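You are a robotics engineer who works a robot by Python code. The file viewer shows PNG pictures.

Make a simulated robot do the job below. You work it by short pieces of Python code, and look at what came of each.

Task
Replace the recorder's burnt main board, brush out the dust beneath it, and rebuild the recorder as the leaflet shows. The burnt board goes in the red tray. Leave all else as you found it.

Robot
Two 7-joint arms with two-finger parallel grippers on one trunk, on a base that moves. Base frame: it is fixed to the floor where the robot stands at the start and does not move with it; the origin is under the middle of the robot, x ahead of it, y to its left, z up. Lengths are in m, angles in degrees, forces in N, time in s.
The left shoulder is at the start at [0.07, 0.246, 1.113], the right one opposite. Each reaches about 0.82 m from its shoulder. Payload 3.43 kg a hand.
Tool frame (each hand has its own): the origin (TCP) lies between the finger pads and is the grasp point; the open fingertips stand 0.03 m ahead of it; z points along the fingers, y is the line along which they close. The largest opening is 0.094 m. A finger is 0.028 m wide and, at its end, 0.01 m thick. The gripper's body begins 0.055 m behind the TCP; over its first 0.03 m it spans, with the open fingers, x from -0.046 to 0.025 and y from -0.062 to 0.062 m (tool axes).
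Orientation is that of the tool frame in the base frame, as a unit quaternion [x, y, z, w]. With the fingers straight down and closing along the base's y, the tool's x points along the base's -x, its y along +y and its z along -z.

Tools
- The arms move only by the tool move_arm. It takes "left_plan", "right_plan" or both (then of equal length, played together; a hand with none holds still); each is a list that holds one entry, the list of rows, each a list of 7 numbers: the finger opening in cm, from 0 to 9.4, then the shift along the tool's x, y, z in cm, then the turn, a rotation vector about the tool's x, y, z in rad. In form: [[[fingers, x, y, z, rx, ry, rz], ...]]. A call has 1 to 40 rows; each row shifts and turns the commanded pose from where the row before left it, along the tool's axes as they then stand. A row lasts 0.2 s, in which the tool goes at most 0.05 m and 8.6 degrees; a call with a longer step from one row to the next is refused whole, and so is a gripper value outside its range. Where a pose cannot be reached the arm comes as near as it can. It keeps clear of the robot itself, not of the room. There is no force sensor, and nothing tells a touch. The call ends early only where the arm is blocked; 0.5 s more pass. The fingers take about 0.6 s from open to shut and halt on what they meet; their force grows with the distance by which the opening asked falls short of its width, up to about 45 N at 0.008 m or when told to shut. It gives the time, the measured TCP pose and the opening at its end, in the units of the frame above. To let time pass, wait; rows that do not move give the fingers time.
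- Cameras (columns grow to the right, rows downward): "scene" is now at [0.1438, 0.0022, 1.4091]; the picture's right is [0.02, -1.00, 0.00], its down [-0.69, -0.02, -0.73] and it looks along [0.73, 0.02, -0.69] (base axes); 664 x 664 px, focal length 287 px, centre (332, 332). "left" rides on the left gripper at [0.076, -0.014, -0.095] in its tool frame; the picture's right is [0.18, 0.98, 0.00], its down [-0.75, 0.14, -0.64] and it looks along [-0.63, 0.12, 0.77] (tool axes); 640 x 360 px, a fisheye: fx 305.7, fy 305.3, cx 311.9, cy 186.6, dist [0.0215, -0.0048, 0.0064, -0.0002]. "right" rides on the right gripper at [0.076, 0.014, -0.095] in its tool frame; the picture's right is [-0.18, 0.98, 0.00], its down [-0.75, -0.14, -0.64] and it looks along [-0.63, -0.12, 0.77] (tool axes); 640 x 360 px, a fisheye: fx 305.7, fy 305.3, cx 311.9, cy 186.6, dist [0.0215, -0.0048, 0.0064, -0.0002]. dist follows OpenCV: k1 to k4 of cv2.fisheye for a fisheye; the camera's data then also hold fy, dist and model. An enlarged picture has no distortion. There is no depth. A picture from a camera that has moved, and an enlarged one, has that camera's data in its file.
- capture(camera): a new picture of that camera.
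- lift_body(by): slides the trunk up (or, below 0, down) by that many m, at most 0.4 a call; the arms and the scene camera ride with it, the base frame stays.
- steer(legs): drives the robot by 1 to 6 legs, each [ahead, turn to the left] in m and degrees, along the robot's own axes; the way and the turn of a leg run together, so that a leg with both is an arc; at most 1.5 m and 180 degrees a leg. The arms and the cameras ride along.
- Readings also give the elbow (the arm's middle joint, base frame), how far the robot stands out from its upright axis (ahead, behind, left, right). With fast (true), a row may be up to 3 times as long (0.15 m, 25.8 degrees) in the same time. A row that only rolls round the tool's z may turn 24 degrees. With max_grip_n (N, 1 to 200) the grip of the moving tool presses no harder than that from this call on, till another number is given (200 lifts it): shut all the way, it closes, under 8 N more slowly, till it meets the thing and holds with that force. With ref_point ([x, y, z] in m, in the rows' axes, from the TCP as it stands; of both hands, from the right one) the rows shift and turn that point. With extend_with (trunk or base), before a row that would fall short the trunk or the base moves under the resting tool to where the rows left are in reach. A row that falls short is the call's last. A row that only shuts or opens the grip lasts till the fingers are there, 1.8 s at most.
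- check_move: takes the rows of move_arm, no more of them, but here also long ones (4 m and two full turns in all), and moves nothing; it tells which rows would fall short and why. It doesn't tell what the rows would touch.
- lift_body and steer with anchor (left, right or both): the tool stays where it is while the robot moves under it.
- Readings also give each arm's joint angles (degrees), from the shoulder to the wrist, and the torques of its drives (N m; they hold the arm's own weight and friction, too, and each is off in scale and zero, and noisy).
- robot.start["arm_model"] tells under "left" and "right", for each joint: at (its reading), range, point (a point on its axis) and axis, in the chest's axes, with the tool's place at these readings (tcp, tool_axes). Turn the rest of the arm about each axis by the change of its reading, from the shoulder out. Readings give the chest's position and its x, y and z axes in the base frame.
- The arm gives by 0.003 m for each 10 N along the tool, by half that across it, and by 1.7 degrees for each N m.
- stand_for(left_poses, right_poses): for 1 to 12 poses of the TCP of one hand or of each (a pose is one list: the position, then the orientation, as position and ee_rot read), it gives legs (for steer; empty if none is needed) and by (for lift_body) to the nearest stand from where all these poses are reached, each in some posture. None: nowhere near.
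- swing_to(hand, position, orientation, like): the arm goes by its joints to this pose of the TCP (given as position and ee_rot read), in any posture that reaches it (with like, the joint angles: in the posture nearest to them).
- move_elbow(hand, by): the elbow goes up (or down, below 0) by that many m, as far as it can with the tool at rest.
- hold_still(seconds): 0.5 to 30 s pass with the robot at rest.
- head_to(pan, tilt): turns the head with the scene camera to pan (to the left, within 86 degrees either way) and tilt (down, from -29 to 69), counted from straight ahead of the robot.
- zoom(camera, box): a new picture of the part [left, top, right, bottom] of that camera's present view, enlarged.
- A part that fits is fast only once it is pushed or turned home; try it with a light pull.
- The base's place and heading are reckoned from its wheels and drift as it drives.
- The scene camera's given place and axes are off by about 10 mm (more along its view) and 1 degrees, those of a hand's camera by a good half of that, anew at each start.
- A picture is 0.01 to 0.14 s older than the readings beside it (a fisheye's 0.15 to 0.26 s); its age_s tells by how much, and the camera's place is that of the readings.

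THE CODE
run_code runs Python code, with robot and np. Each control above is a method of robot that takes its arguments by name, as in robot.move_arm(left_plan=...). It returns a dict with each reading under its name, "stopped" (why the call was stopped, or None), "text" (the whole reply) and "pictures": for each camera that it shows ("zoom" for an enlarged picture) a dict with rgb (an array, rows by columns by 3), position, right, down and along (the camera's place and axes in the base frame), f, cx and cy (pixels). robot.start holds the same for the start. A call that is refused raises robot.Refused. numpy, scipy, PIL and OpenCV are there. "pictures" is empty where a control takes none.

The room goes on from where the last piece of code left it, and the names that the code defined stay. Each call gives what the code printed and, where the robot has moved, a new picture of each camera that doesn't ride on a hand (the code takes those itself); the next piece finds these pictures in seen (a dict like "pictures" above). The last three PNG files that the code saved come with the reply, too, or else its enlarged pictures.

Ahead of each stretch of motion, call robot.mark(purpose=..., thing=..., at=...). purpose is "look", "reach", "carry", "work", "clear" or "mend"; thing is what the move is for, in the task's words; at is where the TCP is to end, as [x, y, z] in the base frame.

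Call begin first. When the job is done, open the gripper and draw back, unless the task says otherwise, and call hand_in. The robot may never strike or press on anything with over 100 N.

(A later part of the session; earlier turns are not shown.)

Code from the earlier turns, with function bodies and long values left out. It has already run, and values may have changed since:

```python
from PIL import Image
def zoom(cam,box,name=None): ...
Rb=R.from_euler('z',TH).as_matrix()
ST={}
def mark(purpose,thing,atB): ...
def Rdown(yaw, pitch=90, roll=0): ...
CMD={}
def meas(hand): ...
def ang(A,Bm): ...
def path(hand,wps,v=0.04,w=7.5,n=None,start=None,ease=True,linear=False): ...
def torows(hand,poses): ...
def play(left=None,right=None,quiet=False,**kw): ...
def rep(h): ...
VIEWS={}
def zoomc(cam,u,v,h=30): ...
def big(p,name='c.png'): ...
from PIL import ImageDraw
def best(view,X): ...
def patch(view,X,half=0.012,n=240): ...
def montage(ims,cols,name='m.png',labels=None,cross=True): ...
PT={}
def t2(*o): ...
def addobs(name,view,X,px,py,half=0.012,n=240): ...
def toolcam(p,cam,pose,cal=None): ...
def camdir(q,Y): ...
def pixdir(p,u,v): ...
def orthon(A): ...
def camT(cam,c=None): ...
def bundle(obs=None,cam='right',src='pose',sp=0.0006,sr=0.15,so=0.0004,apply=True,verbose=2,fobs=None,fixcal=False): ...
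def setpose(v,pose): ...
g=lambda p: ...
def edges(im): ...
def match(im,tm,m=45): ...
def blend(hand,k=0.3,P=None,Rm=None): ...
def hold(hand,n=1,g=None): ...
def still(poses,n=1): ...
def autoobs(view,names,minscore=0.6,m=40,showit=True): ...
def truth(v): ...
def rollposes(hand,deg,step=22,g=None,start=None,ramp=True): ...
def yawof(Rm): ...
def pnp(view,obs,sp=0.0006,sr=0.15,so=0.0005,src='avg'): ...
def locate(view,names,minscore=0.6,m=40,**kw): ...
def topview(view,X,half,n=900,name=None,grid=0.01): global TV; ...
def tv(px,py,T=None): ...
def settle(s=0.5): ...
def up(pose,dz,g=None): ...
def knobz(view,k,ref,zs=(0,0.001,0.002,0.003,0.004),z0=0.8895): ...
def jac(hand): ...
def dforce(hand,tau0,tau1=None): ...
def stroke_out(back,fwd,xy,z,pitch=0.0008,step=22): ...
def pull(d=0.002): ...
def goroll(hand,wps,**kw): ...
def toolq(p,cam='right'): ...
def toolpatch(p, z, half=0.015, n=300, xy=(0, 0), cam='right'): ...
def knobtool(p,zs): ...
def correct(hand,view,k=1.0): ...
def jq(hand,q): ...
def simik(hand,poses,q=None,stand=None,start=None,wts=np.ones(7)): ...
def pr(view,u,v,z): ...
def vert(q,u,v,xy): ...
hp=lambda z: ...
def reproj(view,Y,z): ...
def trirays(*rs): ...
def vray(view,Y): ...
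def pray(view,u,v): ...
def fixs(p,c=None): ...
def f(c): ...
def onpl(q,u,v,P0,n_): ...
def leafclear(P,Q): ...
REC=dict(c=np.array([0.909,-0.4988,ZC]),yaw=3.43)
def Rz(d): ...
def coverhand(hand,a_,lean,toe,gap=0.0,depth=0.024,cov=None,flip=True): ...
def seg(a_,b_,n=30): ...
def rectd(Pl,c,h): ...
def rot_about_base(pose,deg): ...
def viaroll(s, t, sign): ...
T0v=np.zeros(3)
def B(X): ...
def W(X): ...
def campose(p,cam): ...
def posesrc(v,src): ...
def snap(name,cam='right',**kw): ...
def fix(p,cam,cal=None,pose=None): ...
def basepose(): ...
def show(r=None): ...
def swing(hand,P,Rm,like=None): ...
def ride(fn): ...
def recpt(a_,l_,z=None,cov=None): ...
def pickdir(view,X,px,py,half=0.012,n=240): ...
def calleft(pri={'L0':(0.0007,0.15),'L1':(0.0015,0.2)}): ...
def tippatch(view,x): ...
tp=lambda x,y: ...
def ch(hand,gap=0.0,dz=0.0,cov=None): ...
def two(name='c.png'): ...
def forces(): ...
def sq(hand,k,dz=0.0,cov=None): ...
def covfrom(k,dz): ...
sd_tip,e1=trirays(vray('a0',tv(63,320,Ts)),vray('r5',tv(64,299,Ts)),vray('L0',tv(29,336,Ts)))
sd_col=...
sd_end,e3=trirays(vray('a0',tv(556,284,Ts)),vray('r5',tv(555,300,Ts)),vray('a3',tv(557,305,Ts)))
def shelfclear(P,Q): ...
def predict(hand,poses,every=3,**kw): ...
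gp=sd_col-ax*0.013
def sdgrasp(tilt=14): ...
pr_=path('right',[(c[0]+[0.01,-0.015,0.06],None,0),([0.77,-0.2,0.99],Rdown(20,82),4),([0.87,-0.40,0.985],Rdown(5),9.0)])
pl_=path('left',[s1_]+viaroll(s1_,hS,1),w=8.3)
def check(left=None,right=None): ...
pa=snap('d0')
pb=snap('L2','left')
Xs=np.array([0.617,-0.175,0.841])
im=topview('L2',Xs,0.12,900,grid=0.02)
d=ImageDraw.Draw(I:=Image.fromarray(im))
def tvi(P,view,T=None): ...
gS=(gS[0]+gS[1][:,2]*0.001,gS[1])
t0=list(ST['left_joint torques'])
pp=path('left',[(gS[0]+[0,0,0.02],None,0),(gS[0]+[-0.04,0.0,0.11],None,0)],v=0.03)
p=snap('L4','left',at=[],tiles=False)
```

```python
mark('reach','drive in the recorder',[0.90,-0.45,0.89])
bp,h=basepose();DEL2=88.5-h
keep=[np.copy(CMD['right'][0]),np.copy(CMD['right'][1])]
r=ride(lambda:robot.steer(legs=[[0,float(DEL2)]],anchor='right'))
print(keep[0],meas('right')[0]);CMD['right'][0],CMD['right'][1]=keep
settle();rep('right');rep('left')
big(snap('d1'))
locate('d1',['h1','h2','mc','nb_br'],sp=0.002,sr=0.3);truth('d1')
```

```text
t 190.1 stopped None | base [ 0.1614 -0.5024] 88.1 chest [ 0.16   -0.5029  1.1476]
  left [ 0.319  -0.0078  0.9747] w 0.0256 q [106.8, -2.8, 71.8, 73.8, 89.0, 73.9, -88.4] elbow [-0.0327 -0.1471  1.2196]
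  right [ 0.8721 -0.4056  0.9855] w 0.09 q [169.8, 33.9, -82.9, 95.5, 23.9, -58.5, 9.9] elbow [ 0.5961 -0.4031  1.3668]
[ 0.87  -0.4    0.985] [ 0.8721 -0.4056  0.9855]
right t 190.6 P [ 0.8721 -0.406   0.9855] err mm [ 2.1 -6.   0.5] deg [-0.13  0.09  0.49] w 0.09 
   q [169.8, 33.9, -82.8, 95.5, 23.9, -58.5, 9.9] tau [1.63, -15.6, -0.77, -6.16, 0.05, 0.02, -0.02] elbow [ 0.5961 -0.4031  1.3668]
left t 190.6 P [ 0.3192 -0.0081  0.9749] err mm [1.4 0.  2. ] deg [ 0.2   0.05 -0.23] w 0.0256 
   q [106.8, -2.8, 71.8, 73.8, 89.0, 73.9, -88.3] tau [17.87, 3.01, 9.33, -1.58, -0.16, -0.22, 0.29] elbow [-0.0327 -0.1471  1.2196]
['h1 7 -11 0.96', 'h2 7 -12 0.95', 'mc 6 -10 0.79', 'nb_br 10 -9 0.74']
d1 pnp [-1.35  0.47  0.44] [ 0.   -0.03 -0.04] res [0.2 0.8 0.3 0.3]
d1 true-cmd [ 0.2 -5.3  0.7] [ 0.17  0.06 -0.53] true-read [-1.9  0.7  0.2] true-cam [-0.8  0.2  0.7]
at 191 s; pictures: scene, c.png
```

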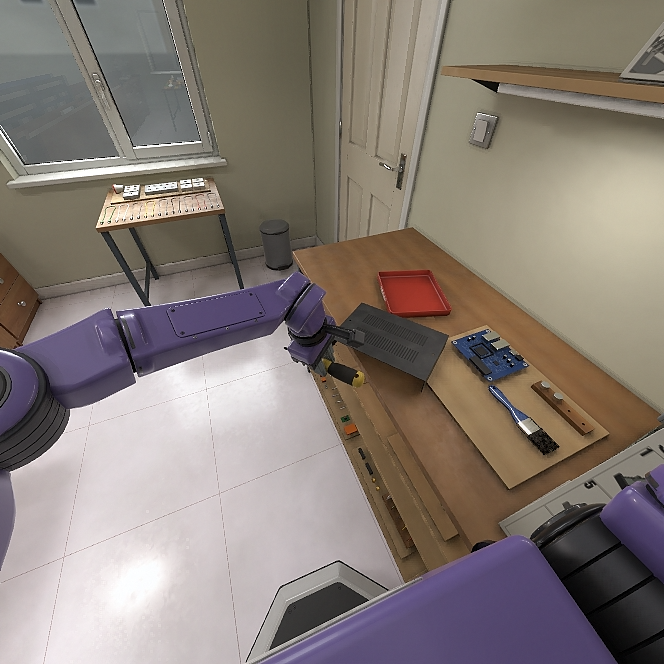

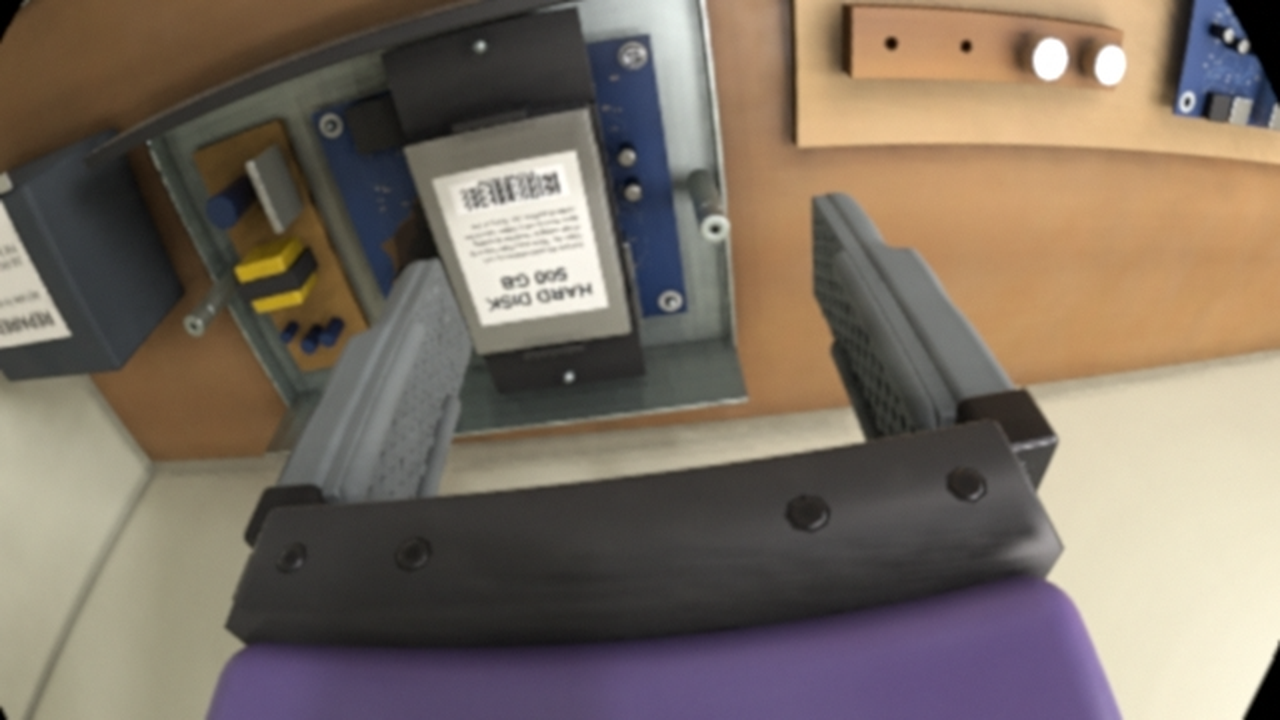

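```python
def register(d):
    global T0v
    T0v=T0v-Rb@np.array(d,float)
register([-0.001,0.0001,0]);correct('right','d1',1.0)
pp=path('right',[([0.90,-0.449,0.94],Rdown(3.4),9.2)],v=0.025);predict('right',pp)
play(right=pp);settle()
big(snap('d2'))
locate('d2',['h1','h2','mc'],sp=0.001,sr=0.2);truth('d2')
XD=np.array([0.905,-0.45,0.866]);TD=(XD,0.10,1000)
topview('d0',XD,0.10,1000,'m.png',0.02);topview('d2',XD,0.10,1000,'m2.png',0.02);
```

```text
0 [170.  36. -84.  94.  24. -58.   9.] elbow [ 0.601 -0.407  1.362] wrist [ 0.875 -0.413  1.168] leaf 0.177 shelf 0.147 err 0.0001
3 [170.  45. -88.  87.  27. -57.   3.] elbow [ 0.633 -0.416  1.33 ] wrist [ 0.9   -0.449  1.13 ] leaf 0.164 shelf 0.158 err 0.0001
right t 192.5 P [ 0.9015 -0.4488  0.938 ] err mm [ 1.5  0.2 -2. ] deg [ 0.    0.   -0.08] w 0.0931 
   q [163.0, 44.3, -87.8, 87.7, 36.0, -57.7, -1.9] tau [0.85, -17.0, -2.06, -6.03, 0.05, -0.07, 0.0] elbow [ 0.6321 -0.3937  1.3249]
['h1 10 -1 0.83', 'h2 10 -1 0.84', 'mc 6 2 0.73']
d2 pnp [-0.06  0.06  0.94] [0.03 0.03 0.01] res [0.8 0.5 0.5]
d2 true-cmd [ 0.4  0.1 -0.2] [ 0.08 -0.05  0.04] true-read [-1.2 -0.1  1.7] true-cam [1.  0.2 0.2]
at 193 s; pictures: scene, c.png, m.png, m2.png
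```

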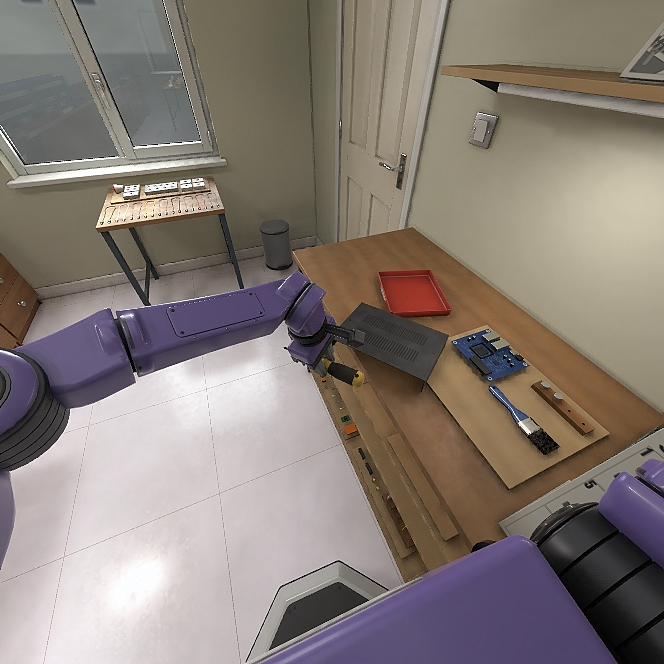

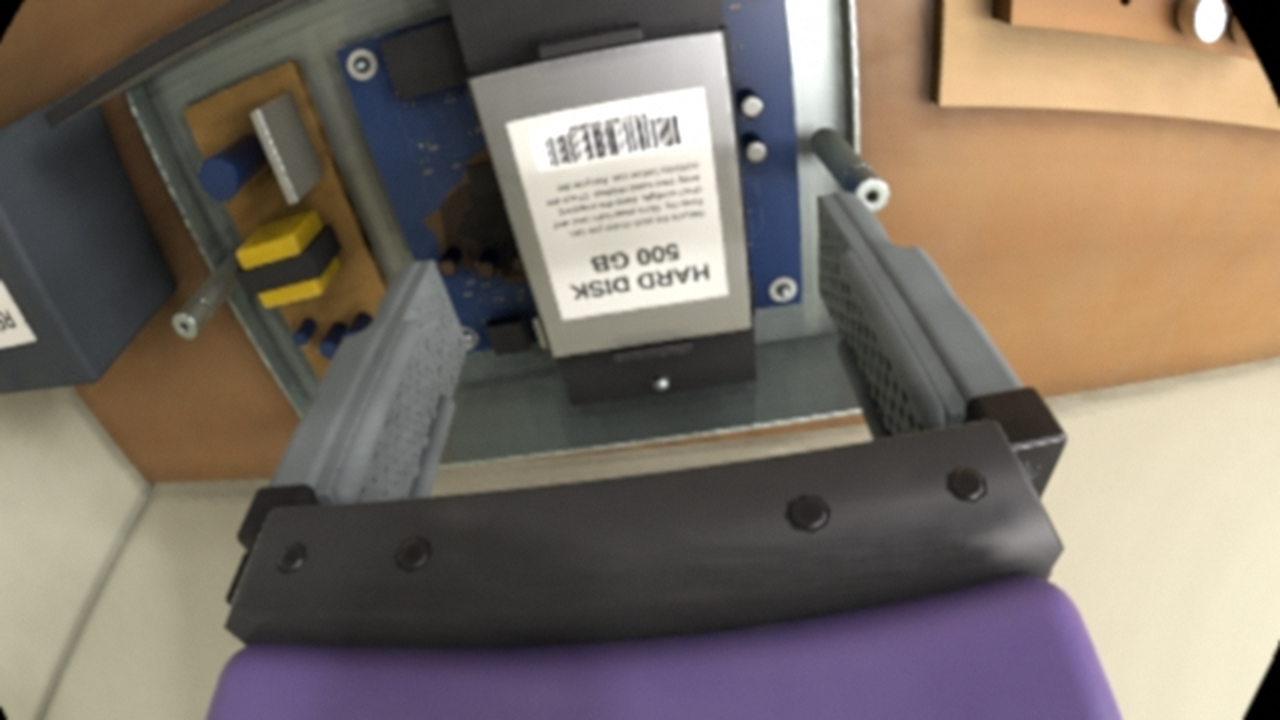

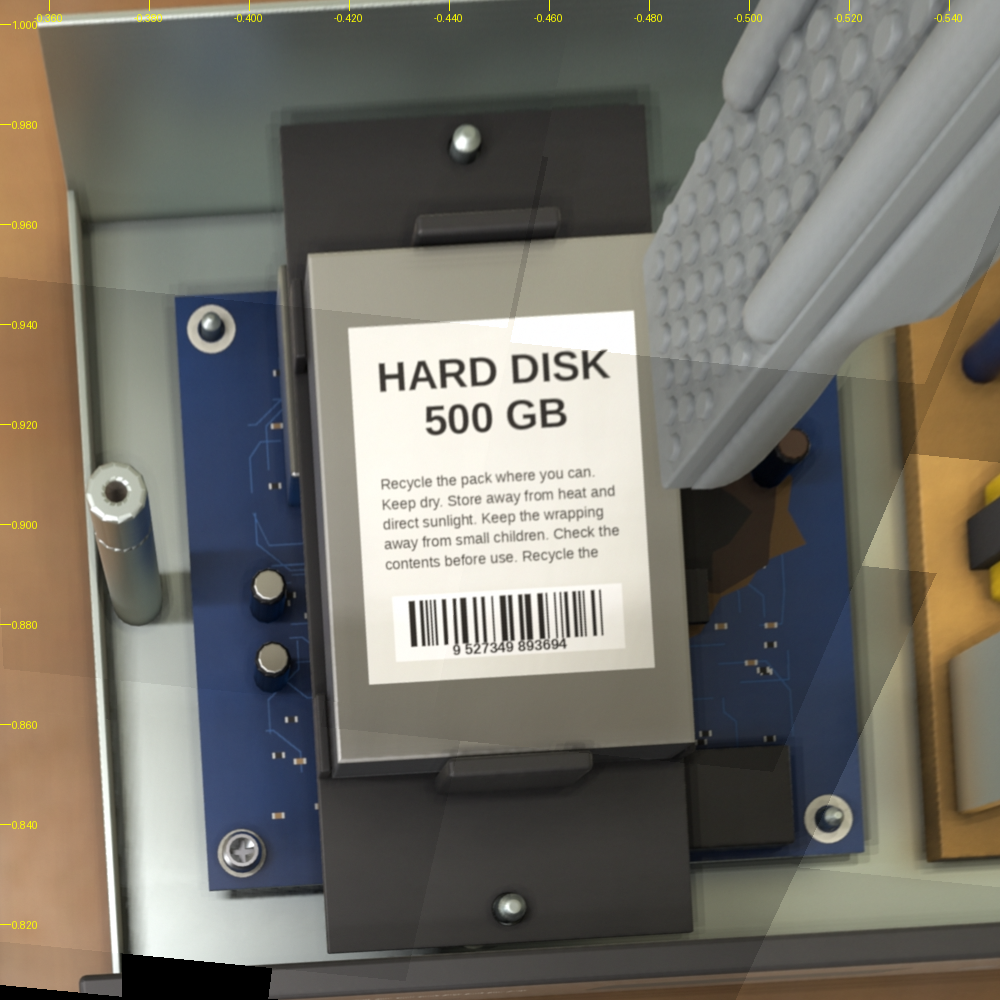

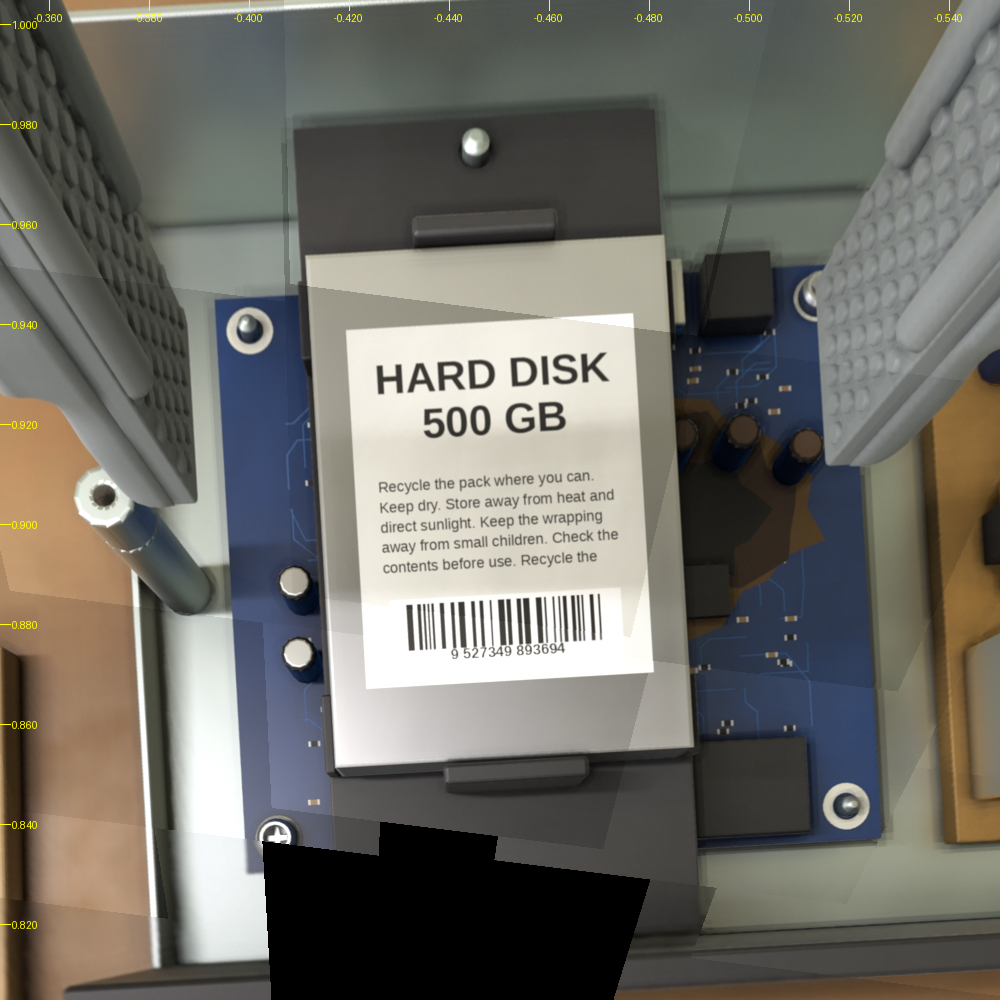

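```python
def tri2(name,T,**vw):
    X,e=trirays(*[vray(v,tv(*p,T)) for v,p in vw.items()]);PT[name]=X;print(name,X,e,'rec',torec(X));return X
def torec(X,cov=None):
    cov=cov or REC;Y=Rz(cov['yaw']).T@(np.asarray(X)-cov['c']);Y[2]=X[2];return Y
tri2('lab_bl',TD,d0=(348,328),d2=(346,331));tri2('lab_br',TD,d0=(634,310),d2=(633,313));tri2('lab_fl',TD,d0=(369,685),d2=(366,689));tri2('lab_fr',TD,d0=(655,667),d2=(653,672))
tri2('dr_bl',TD,d0=(308,254),d2=(305,256));tri2('dr_fl',TD,d0=(337,764),d2=(335,768));tri2('dr_fr',TD,d0=(695,742),d2=(693,746))
tri2('car_bl',TD,d0=(281,126),d2=(294,129));tri2('car_br',TD,d0=(644,105),d2=(653,110))
tri2('pin_b',TD,d0=(466,139),d2=(475,142))
tri2('clip_b',TD,d0=(560,210),d2=(556,212));tri2('clip_f',TD,d0=(592,754),d2=(589,759))
tri2('postL',TD,d0=(116,492),d2=(103,495))
tri2('ob_bl',TD,d0=(211,329),d2=(249,331));tri2('ob_fr',TD,d0=(828,819),d2=(846,806));tri2('scrF',TD,d0=(242,851),d2=(277,836))
tri2('cap1',TD,d0=(269,585),d2=(294,581));tri2('slot_fr',TD,d0=(794,842),d2=(809,830));tri2('cap3',TD,d0=(793,444),d2=(806,443))
zc_=PT['car_bl'][2]
for n_,p in dict(car_fl=(328,953),car_fr=(693,931)).items(): PT[n_]=reproj('d0',tv(*p,TD),zc_);print(n_,torec(PT[n_]))
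for n_,p in dict(pinf=(509,909),tabLb0=(286,267),tabLb1=(297,366),tabLf0=(316,697),tabLf1=(320,775)).items(): print(n_,torec(reproj('d0',tv(*p,TD),zc_+0.003)))
a_=zoomc('right',370,100,45);b_=zoomc('right',250,120,45);Image.fromarray(np.hstack([a_['rgb'],b_['rgb']])).save('z1.png')
```

```text
lab_bl [ 0.9379 -0.4195  0.8677] [0.25, 0.25] rec [0.0336 0.0774 0.8677]
lab_br [ 0.9422 -0.4766  0.8666] [0.25, 0.25] rec [0.0344 0.0202 0.8666]
lab_fl [ 0.8665 -0.4236  0.8693] [0.26, 0.26] rec [-0.0379  0.0777  0.8693]
lab_fr [ 0.8697 -0.4796  0.8702] [0.35, 0.35] rec [-0.0381  0.0215  0.8702]
dr_bl [ 0.9522 -0.4115  0.8683] [0.18, 0.18] rec [0.0483 0.0846 0.8683]
dr_fl [ 0.8512 -0.4173  0.8686] [0.28, 0.28] rec [-0.0529  0.0848  0.8686]
dr_fr [ 0.8551 -0.4875  0.8701] [0.22, 0.22] rec [-0.0531  0.0145  0.8701]
car_bl [ 0.9889 -0.4068  0.8551] [0.03, 0.03] rec [0.0852 0.087  0.8551]
car_br [ 0.9944 -0.4835  0.8536] [0.14, 0.14] rec [0.0861 0.0101 0.8536]
pin_b [ 0.9847 -0.4453  0.8568] [0.07, 0.07] rec [0.0787 0.0489 0.8568]
clip_b [ 0.9598 -0.4609  0.8697] [0.2, 0.2] rec [0.053  0.0348 0.8697]
clip_f [ 0.8525 -0.467   0.8708] [0.28, 0.28] rec [-0.0545  0.0351  0.8708]
postL [ 0.902  -0.3742  0.8746] [0.11, 0.11] rec [0.0005 0.1248 0.8746]
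ob_bl [ 0.9609 -0.3919  0.8326] [0.16, 0.16] rec [0.0582 0.1036 0.8326]
ob_fr [ 0.8473 -0.5325  0.8358] [0.35, 0.35] rec [-0.0636 -0.03    0.8358]
scrF [ 0.8402 -0.399   0.8352] [0.16, 0.16] rec [-0.0627  0.1037  0.8352]
cap1 [ 0.8969 -0.4048  0.8445] [0.18, 0.18] rec [-0.0065  0.0946  0.8445]
slot_fr [ 0.8411 -0.5216  0.8416] [0.17, 0.17] rec [-0.0692 -0.0187  0.8416]
cap3 [ 0.9285 -0.5204  0.8434] [0.16, 0.16] rec [ 0.0181 -0.0227  0.8434]
car_fl [-0.0886  0.0875  0.8551]
car_fr [-0.0886  0.0108  0.8551]
pinf [-0.082   0.0499  0.8581]
tabLb0 [0.0535 0.088  0.8581]
tabLb1 [0.0329 0.087  0.8581]
tabLf0 [-0.0358  0.0871  0.8581]
tabLf1 [-0.052   0.0873  0.8581]
at 193 s; pictures: z1.png
```

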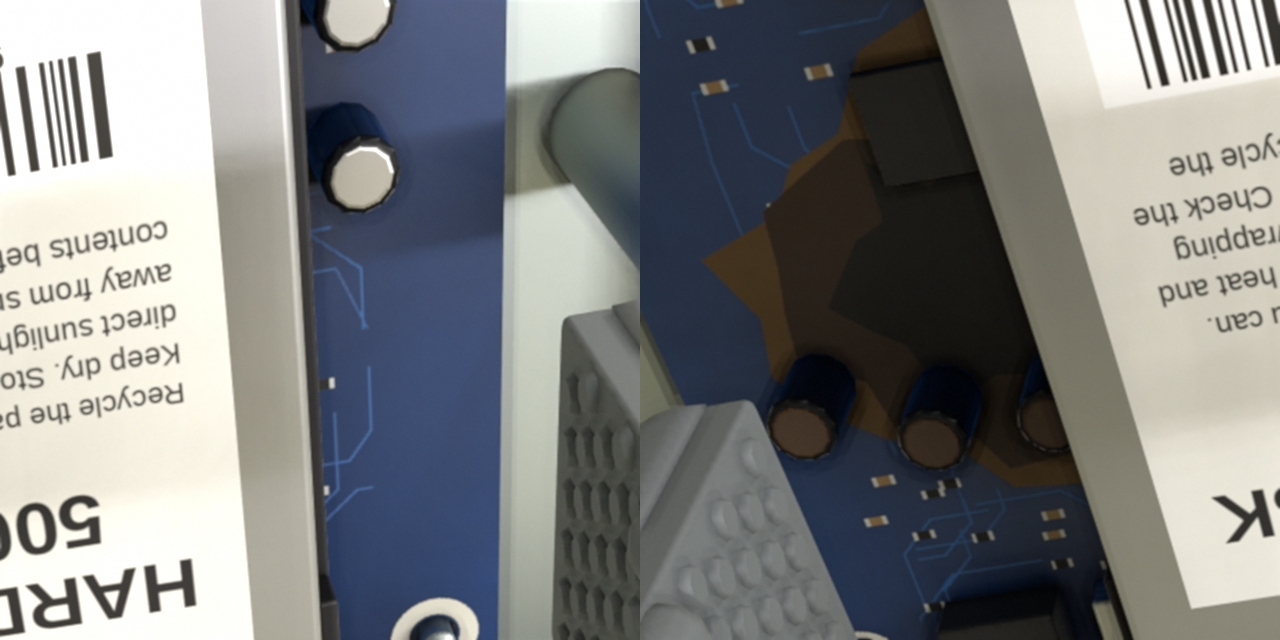

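```python
correct('right','d2',0.7)
RY=REC['yaw'];gD=recpt(-0.0015,0.0495,0.8885)
mark('reach','drive',gD)
pp=path('right',[(gD+[0,0,0.018],Rdown(RY),8.4),(gD,Rdown(RY),8.2)],v=0.015)
play(right=still(pp));t0=list(ST['right_joint torques'])
play(right=[(gD,Rdown(RY),0.0)]*2,max_grip_n=25);settle();print(dforce('right',t0))
fpts=[PT[n_] for n_ in['lab_bl','lab_br','lab_fl','lab_fr','postL','pin_b','clip_b','ob_bl','ob_fr','mc','car_bl','car_br']]
snap('d3',at=fpts,h=30);t0=list(ST['right_joint torques']);z0=meas('right')[0]
mark('work','drive',gD+[0,0,0.06])
play(right=[up(CMD['right'],0.002),up(CMD['right'],0.004),up(CMD['right'],0.004)]);settle();print(dforce('right',t0),(meas('right')[0]-z0)*1000)
p=snap('d4',at=fpts,h=30)
Image.fromarray(np.vstack([VIEWS['d3']['full']['rgb'],p['rgb']])).resize((1280,1440),Image.LANCZOS).save('c.png')
```

```text
right t 194.6 P [ 0.9062 -0.4496  0.8871] err mm [ 1.6 -0.1 -1.4] deg [-0.02  0.11  0.2 ] w 0.082 
   q [152.9, 51.1, -83.6, 84.7, 45.6, -54.8, -8.7] tau [2.21, -16.33, -3.29, -4.94, 0.06, 0.1, -0.02] elbow [ 0.6539 -0.3754  1.2889]
right t 195.8 P [ 0.9045 -0.449   0.8879] err mm [-0.1  0.5 -0.6] deg [0.11 0.02 0.2 ] w 0.0697 
   q [152.8, 50.9, -83.6, 84.8, 45.5, -54.8, -8.7] tau [1.59, -16.26, -2.59, -5.25, 0.1, 0.13, 0.03] elbow [ 0.6507 -0.3738  1.2891]
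[ 0.6292  0.4259 -1.1885]
right t 197.1 P [ 0.905  -0.4503  0.8913] err mm [ 0.5 -0.8 -1.2] deg [-0.02  0.11  0.2 ] w 0.0697 
   q [153.1, 50.5, -84.0, 84.9, 45.7, -55.2, -8.6] tau [1.86, -17.01, -3.52, -5.59, 0.04, -0.01, -0.03] elbow [ 0.6529 -0.3768  1.2898]
[-0.5309 -0.7023  2.4696] [ 0.7785 -1.1891  3.3   ]
at 198 s; pictures: scene, c.png
```

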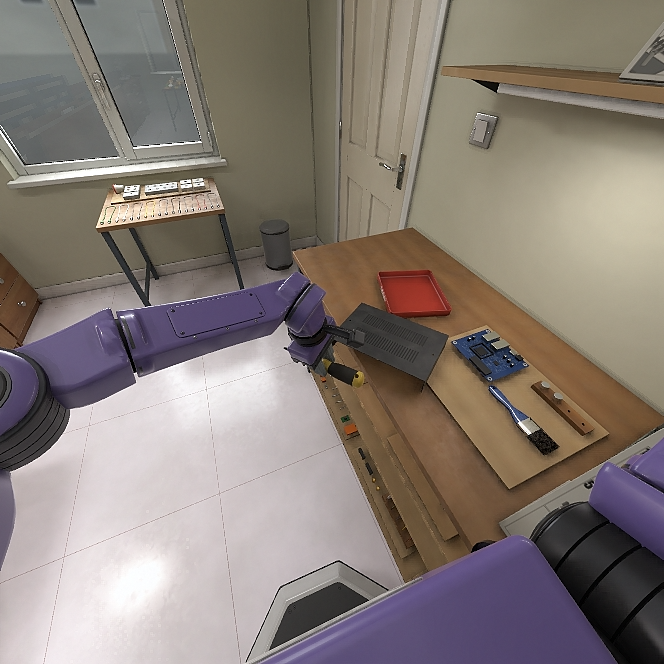

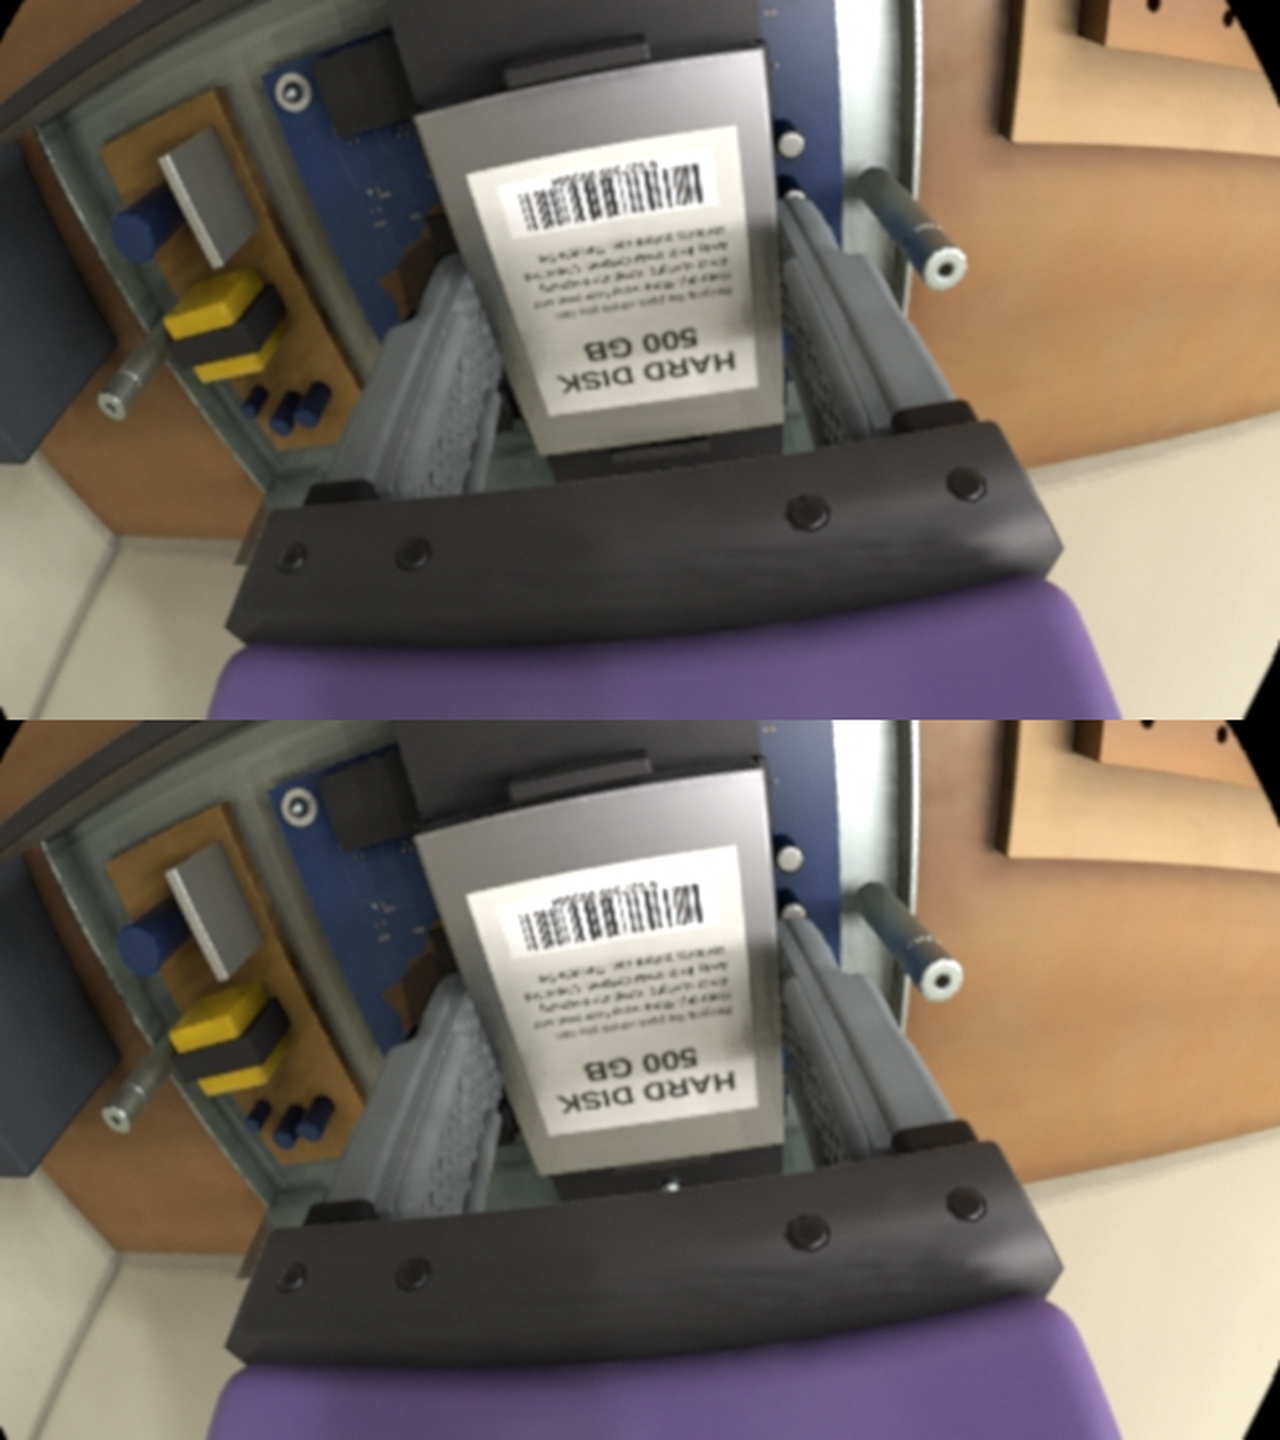

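```python
PD=np.array([0.965,-0.283,0.8555]);mark('carry','drive',PD)
c=CMD['right']
pp=path('right',[(gD+[0,0,0.024],None,0),(gD+[0.008,0.025,0.04],None,0),(PD+[-0.004,-0.025,0.06],Rdown(1.2),0),(PD+[0,0,0.035],None,0),(PD+[0,0,0.005],None,0)],v=0.022)
predict('right',pp);play(right=pp);settle()
def lower(hand,P,thr=2.5,step=0.0015,extra=0.004,t0=None):
    """go down to P, and on in small steps till the drives show that the thing has landed"""
    t0=t0 or list(ST[hand+'_joint torques']);c=CMD[hand];z=P[2]
    while True:
        tgt=(np.array([P[0],P[1],z]),c[1],c[2]);n=max(1,int(np.ceil((CMD[hand][0][2]-z)/0.003)))
        play(**{hand:path(hand,[tgt],n=n,ease=False)+[tgt]},quiet=True);f=dforce(hand,t0)
        print('z cmd',round(z,4),'read',round(meas(hand)[0][2],4),'F',np.round(f,1))
        if f[2]<-thr or z-step<P[2]-extra-1e-6: return f
        z-=step
lower('right',PD-[0,0,0.001],thr=2.0)
```

```text
0 [154.  49. -85.  86.  46. -57.  -8.] elbow [ 0.648 -0.373  1.297] wrist [ 0.904 -0.449  1.094] leaf 0.142 shelf 0.178 err 0.0
3 [150.  46. -80.  81.  45. -62.   1.] elbow [ 0.641 -0.357  1.299] wrist [ 0.92  -0.406  1.118] leaf 0.156 shelf 0.168 err 0.0
6 [143.  50. -71.  69.  44. -67.  13.] elbow [ 0.651 -0.343  1.273] wrist [ 0.947 -0.348  1.113] leaf 0.151 shelf 0.172 err 0.0
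9 [133.  54. -60.  57.  43. -71.  23.] elbow [ 0.661 -0.331  1.239] wrist [ 0.963 -0.295  1.098] leaf 0.138 shelf 0.189 err 0.0
12 [124.  58. -50.  52.  41. -68.  24.] elbow [ 0.67  -0.329  1.205] wrist [ 0.965 -0.283  1.05 ] leaf 0.111 shelf 0.221 err 0.0
right t 200.8 P [ 0.9648 -0.2823  0.8598] err mm [-0.2  0.7 -0.7] deg [0.   0.   0.28] w 0.0697 
   q [124.3, 58.7, -49.0, 52.2, 39.9, -67.5, 24.8] tau [6.96, -12.36, -2.35, -6.66, 0.12, -0.01, 0.0] elbow [ 0.6714 -0.3314  1.2057]
z cmd 0.8545 read 0.8533 F [ 1.   0.2 -2.3]
at 202 s; pictures: scene
```

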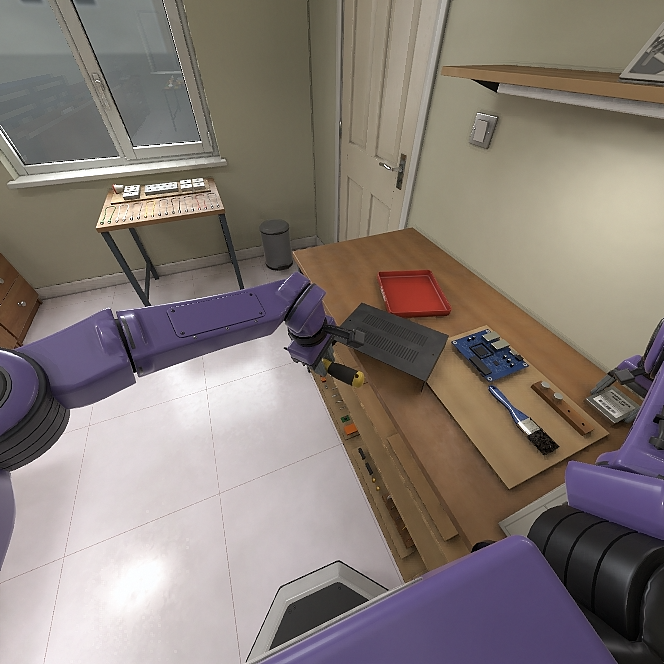

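```python
c=CMD['right'];DRV=dict(P=c[0].copy(),R=c[1].copy());mark('clear','drive',c[0]+[0,0,0.04])
play(right=[up(c,0,8.4),up(c,0,8.6),up(c,0.015,8.8),up(c,0.04,9.0)],quiet=True)
gC=recpt(-0.0015,0.049,0.879);mark('reach','drive carrier',gC)
pp=path('right',[([0.945,-0.33,0.935],None,9.2),(gC+[-0.004,0,0.055],Rdown(RY),9.2)],v=0.03)
play(right=pp);settle()
big(snap('e0'))
locate('e0',['h1','h2','mc'],sp=0.001,sr=0.2);truth('e0')
XC=np.array([0.905,-0.45,0.855]);TC=(XC,0.10,1000);topview('e0',XC,0.10,1000,'m.png',0.02)
z_=zoom('scene',[574,370,664,460],'z1.png')
```

```text
right t 206.1 P [ 0.9    -0.4504  0.9329] err mm [-0.5 -0.4 -1.1] deg [-0.09 -0.13  0.2 ] w 0.0899 
   q [152.4, 44.7, -87.2, 87.5, 49.7, -60.5, -8.8] tau [1.77, -14.97, -3.27, -5.75, 0.02, -0.05, 0.04] elbow [ 0.6361 -0.3618  1.3096]
['h1 1 -2 0.84', 'h2 1 -3 0.85', 'mc -2 0 0.73']
e0 pnp [-0.06 -0.52  0.7 ] [0.   0.05 0.05] res [0.6 0.5 0.5]
e0 true-cmd [ 0.1 -0.1  0.3] [-0.03 -0.03 -0.17] true-read [ 0.5 -0.1  1.5] true-cam [-0.6 -1.  -0.1]
at 207 s; pictures: scene, c.png, m.png, z1.png
```

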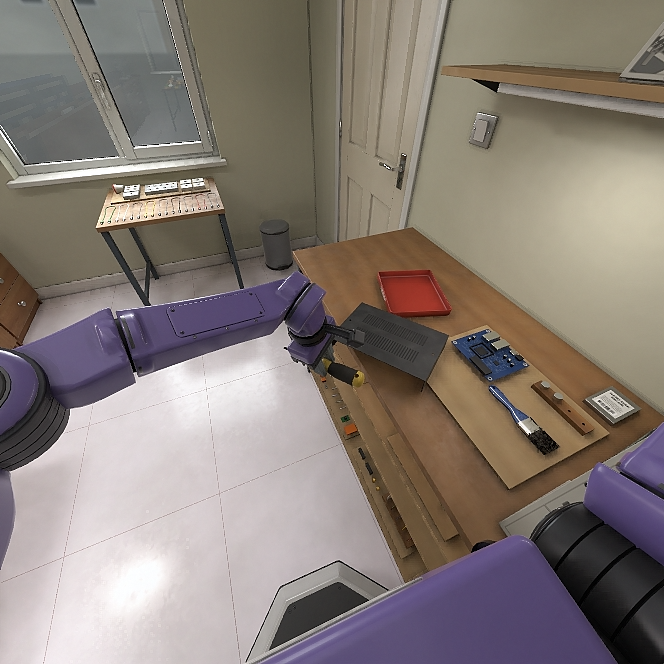

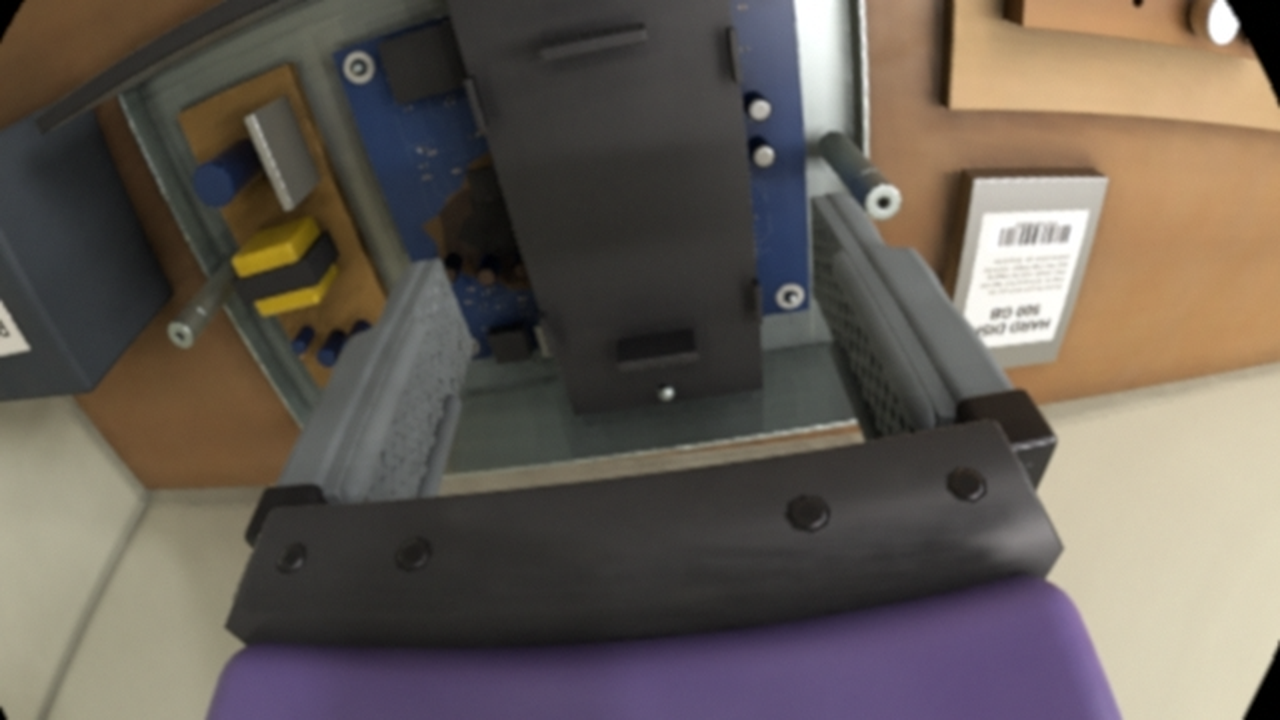

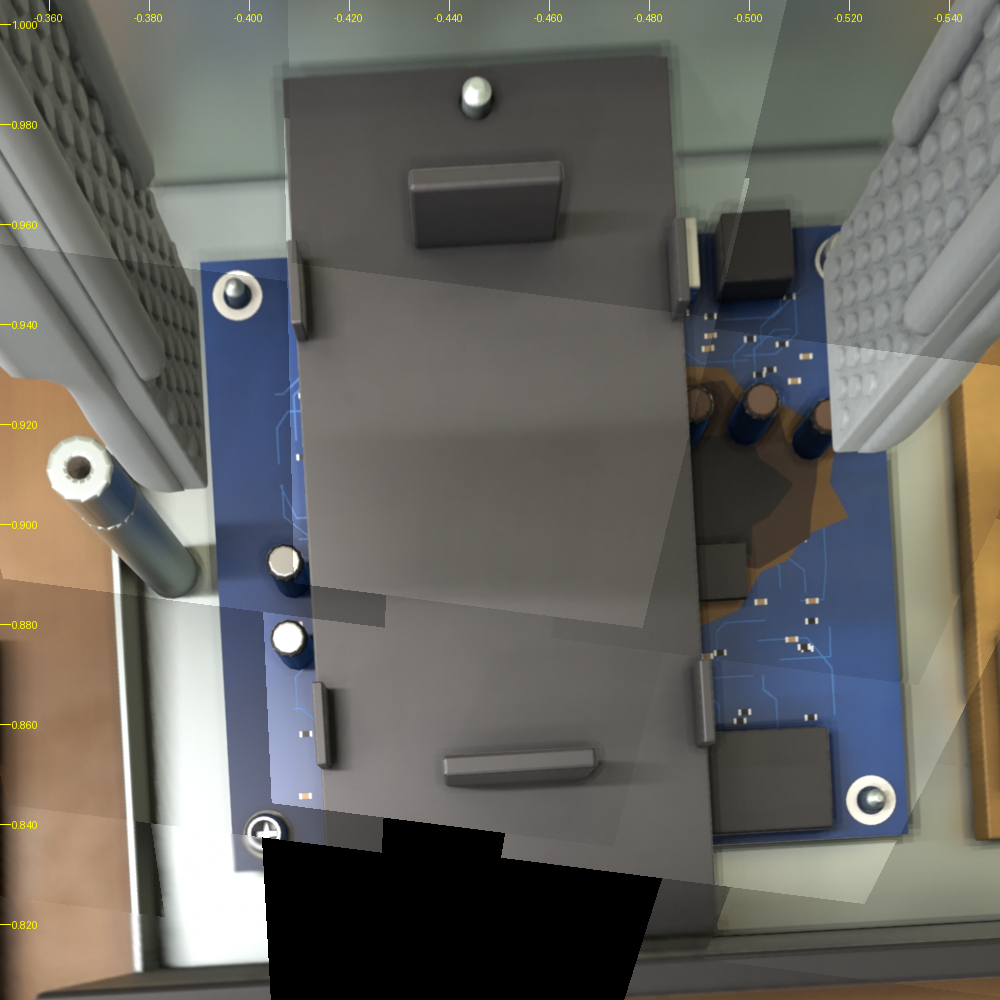

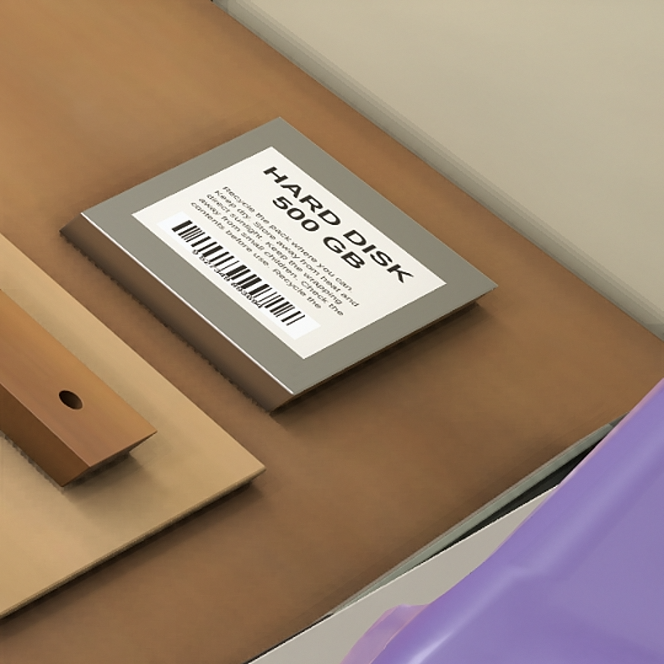

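```python
for n_,p0_,p1_ in[('car_bl',(281,126),(284,80)),('car_br',(644,105),(667,57))]:
    X,e=trirays(vray('d0',tv(*p0_,TD)),vray('e0',tv(*p1_,TC)));print(n_,torec(X),e)
correct('right','e0',0.7)
gC=recpt(-0.001,0.0487,0.8795)
pp=path('right',[(gC+[0,0,0.018],Rdown(RY),8.8),(gC,Rdown(RY),8.7)],v=0.014)
play(right=still(pp));t0=list(ST['right_joint torques'])
play(right=[(gC,Rdown(RY),0.0)]*2,max_grip_n=20);settle();print(dforce('right',t0))
fpts=[PT[n_] for n_ in['postL','pin_b','clip_b','clip_f','ob_bl','ob_fr','mc','car_bl','car_br']]
snap('e1',at=fpts,h=35);t0=list(ST['right_joint torques']);z0=meas('right')[0]
mark('work','drive carrier',gC+[0,0,0.05])
play(right=[up(CMD['right'],0.002),up(CMD['right'],0.004),up(CMD['right'],0.004)]);settle();print(dforce('right',t0),(meas('right')[0]-z0)*1000)
p=snap('e2',at=fpts,h=35)
Image.fromarray(np.vstack([VIEWS['e1']['full']['rgb'],p['rgb']])).resize((1280,1440),Image.LANCZOS).save('c.png')
```

```text
car_bl [0.0855 0.087  0.8548] [0.02, 0.02]
car_br [0.0869 0.0097 0.8531] [0.11, 0.11]
right t 208.0 P [ 0.9044 -0.4498  0.8791] err mm [-0.7  0.5 -0.4] deg [ 0.09  0.13 -0.16] w 0.0877 
   q [150.3, 51.8, -82.6, 84.6, 48.1, -54.5, -10.8] tau [1.45, -15.68, -3.4, -4.93, 0.02, 0.09, -0.02] elbow [ 0.6575 -0.3714  1.2796]
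right t 209.1 P [ 0.9047 -0.4496  0.8788] err mm [-0.4  0.7 -0.7] deg [ 0.07  0.25 -0.16] w 0.0751 
   q [150.3, 51.9, -82.6, 84.4, 48.1, -54.6, -10.7] tau [0.9, -15.53, -3.98, -5.45, -0.21, 0.15, 0.07] elbow [ 0.6575 -0.3714  1.2796]
[ 0.0337 -1.5343  2.0014]
right t 210.9 P [ 0.9053 -0.4492  0.8832] err mm [ 0.2  1.  -0.3] deg [ 0.09  0.13 -0.16] w 0.0751 
   q [150.5, 51.4, -83.0, 84.6, 48.2, -55.1, -10.5] tau [1.82, -15.4, -3.38, -5.01, 0.07, 0.12, -0.04] elbow [ 0.6558 -0.3708  1.2827]
[-0.255   1.8736 -2.4316] [0.4665 0.482  4.2   ]
at 211 s; pictures: scene, c.png
```

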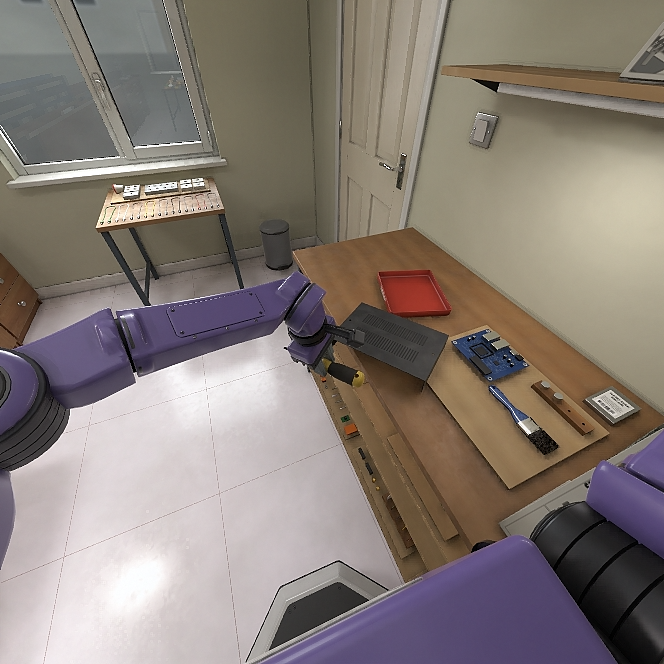

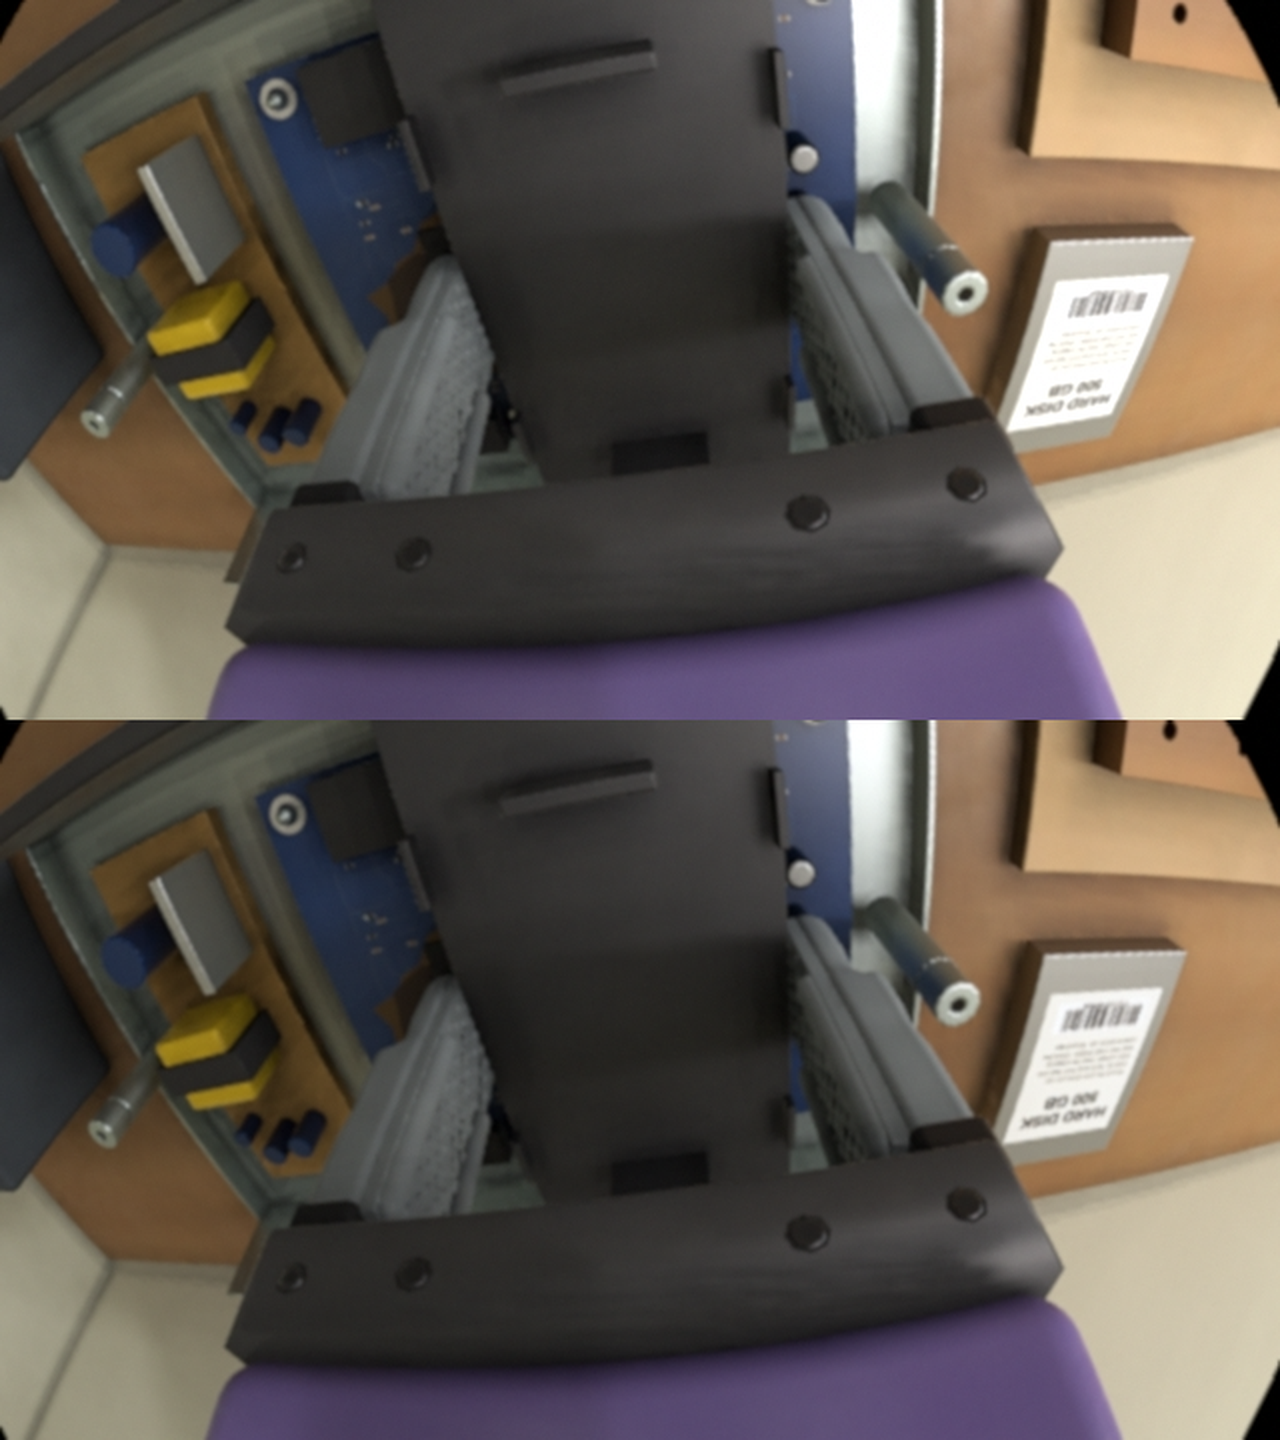

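```python
PCa=np.array([0.965,-0.283,0.863]);mark('carry','drive carrier',PCa)
pp=path('right',[(gC+[0,0,0.036],None,0)],v=0.012,ease=False)
pp+=path('right',[(gC+[0.008,0.025,0.046],None,0),(PCa+[-0.002,-0.02,0.058],Rdown(1.2),0),(PCa+[0,0,0.03],None,0),(PCa+[0,0,0.005],None,0)],v=0.022,start=pp[-1])
play(right=pp);settle()
lower('right',PCa,thr=2.0)
z_=zoom('scene',[554,350,664,460],'z1.png')
```

```text
right t 214.7 P [ 0.9652 -0.2805  0.867 ] err mm [ 0.2  2.5 -1. ] deg [-0.04  0.23  0.06] w 0.075 
   q [124.2, 57.8, -50.7, 51.9, 42.6, -69.5, 24.4] tau [6.74, -11.33, -2.01, -6.23, 0.04, 0.1, -0.04] elbow [ 0.6696 -0.3283  1.2082]
z cmd 0.863 read 0.8626 F [ 0.2  0.2 -0.5]
z cmd 0.8615 read 0.8617 F [ 1.2 -0.2 -2.7]
at 217 s; pictures: scene, z1.png
```

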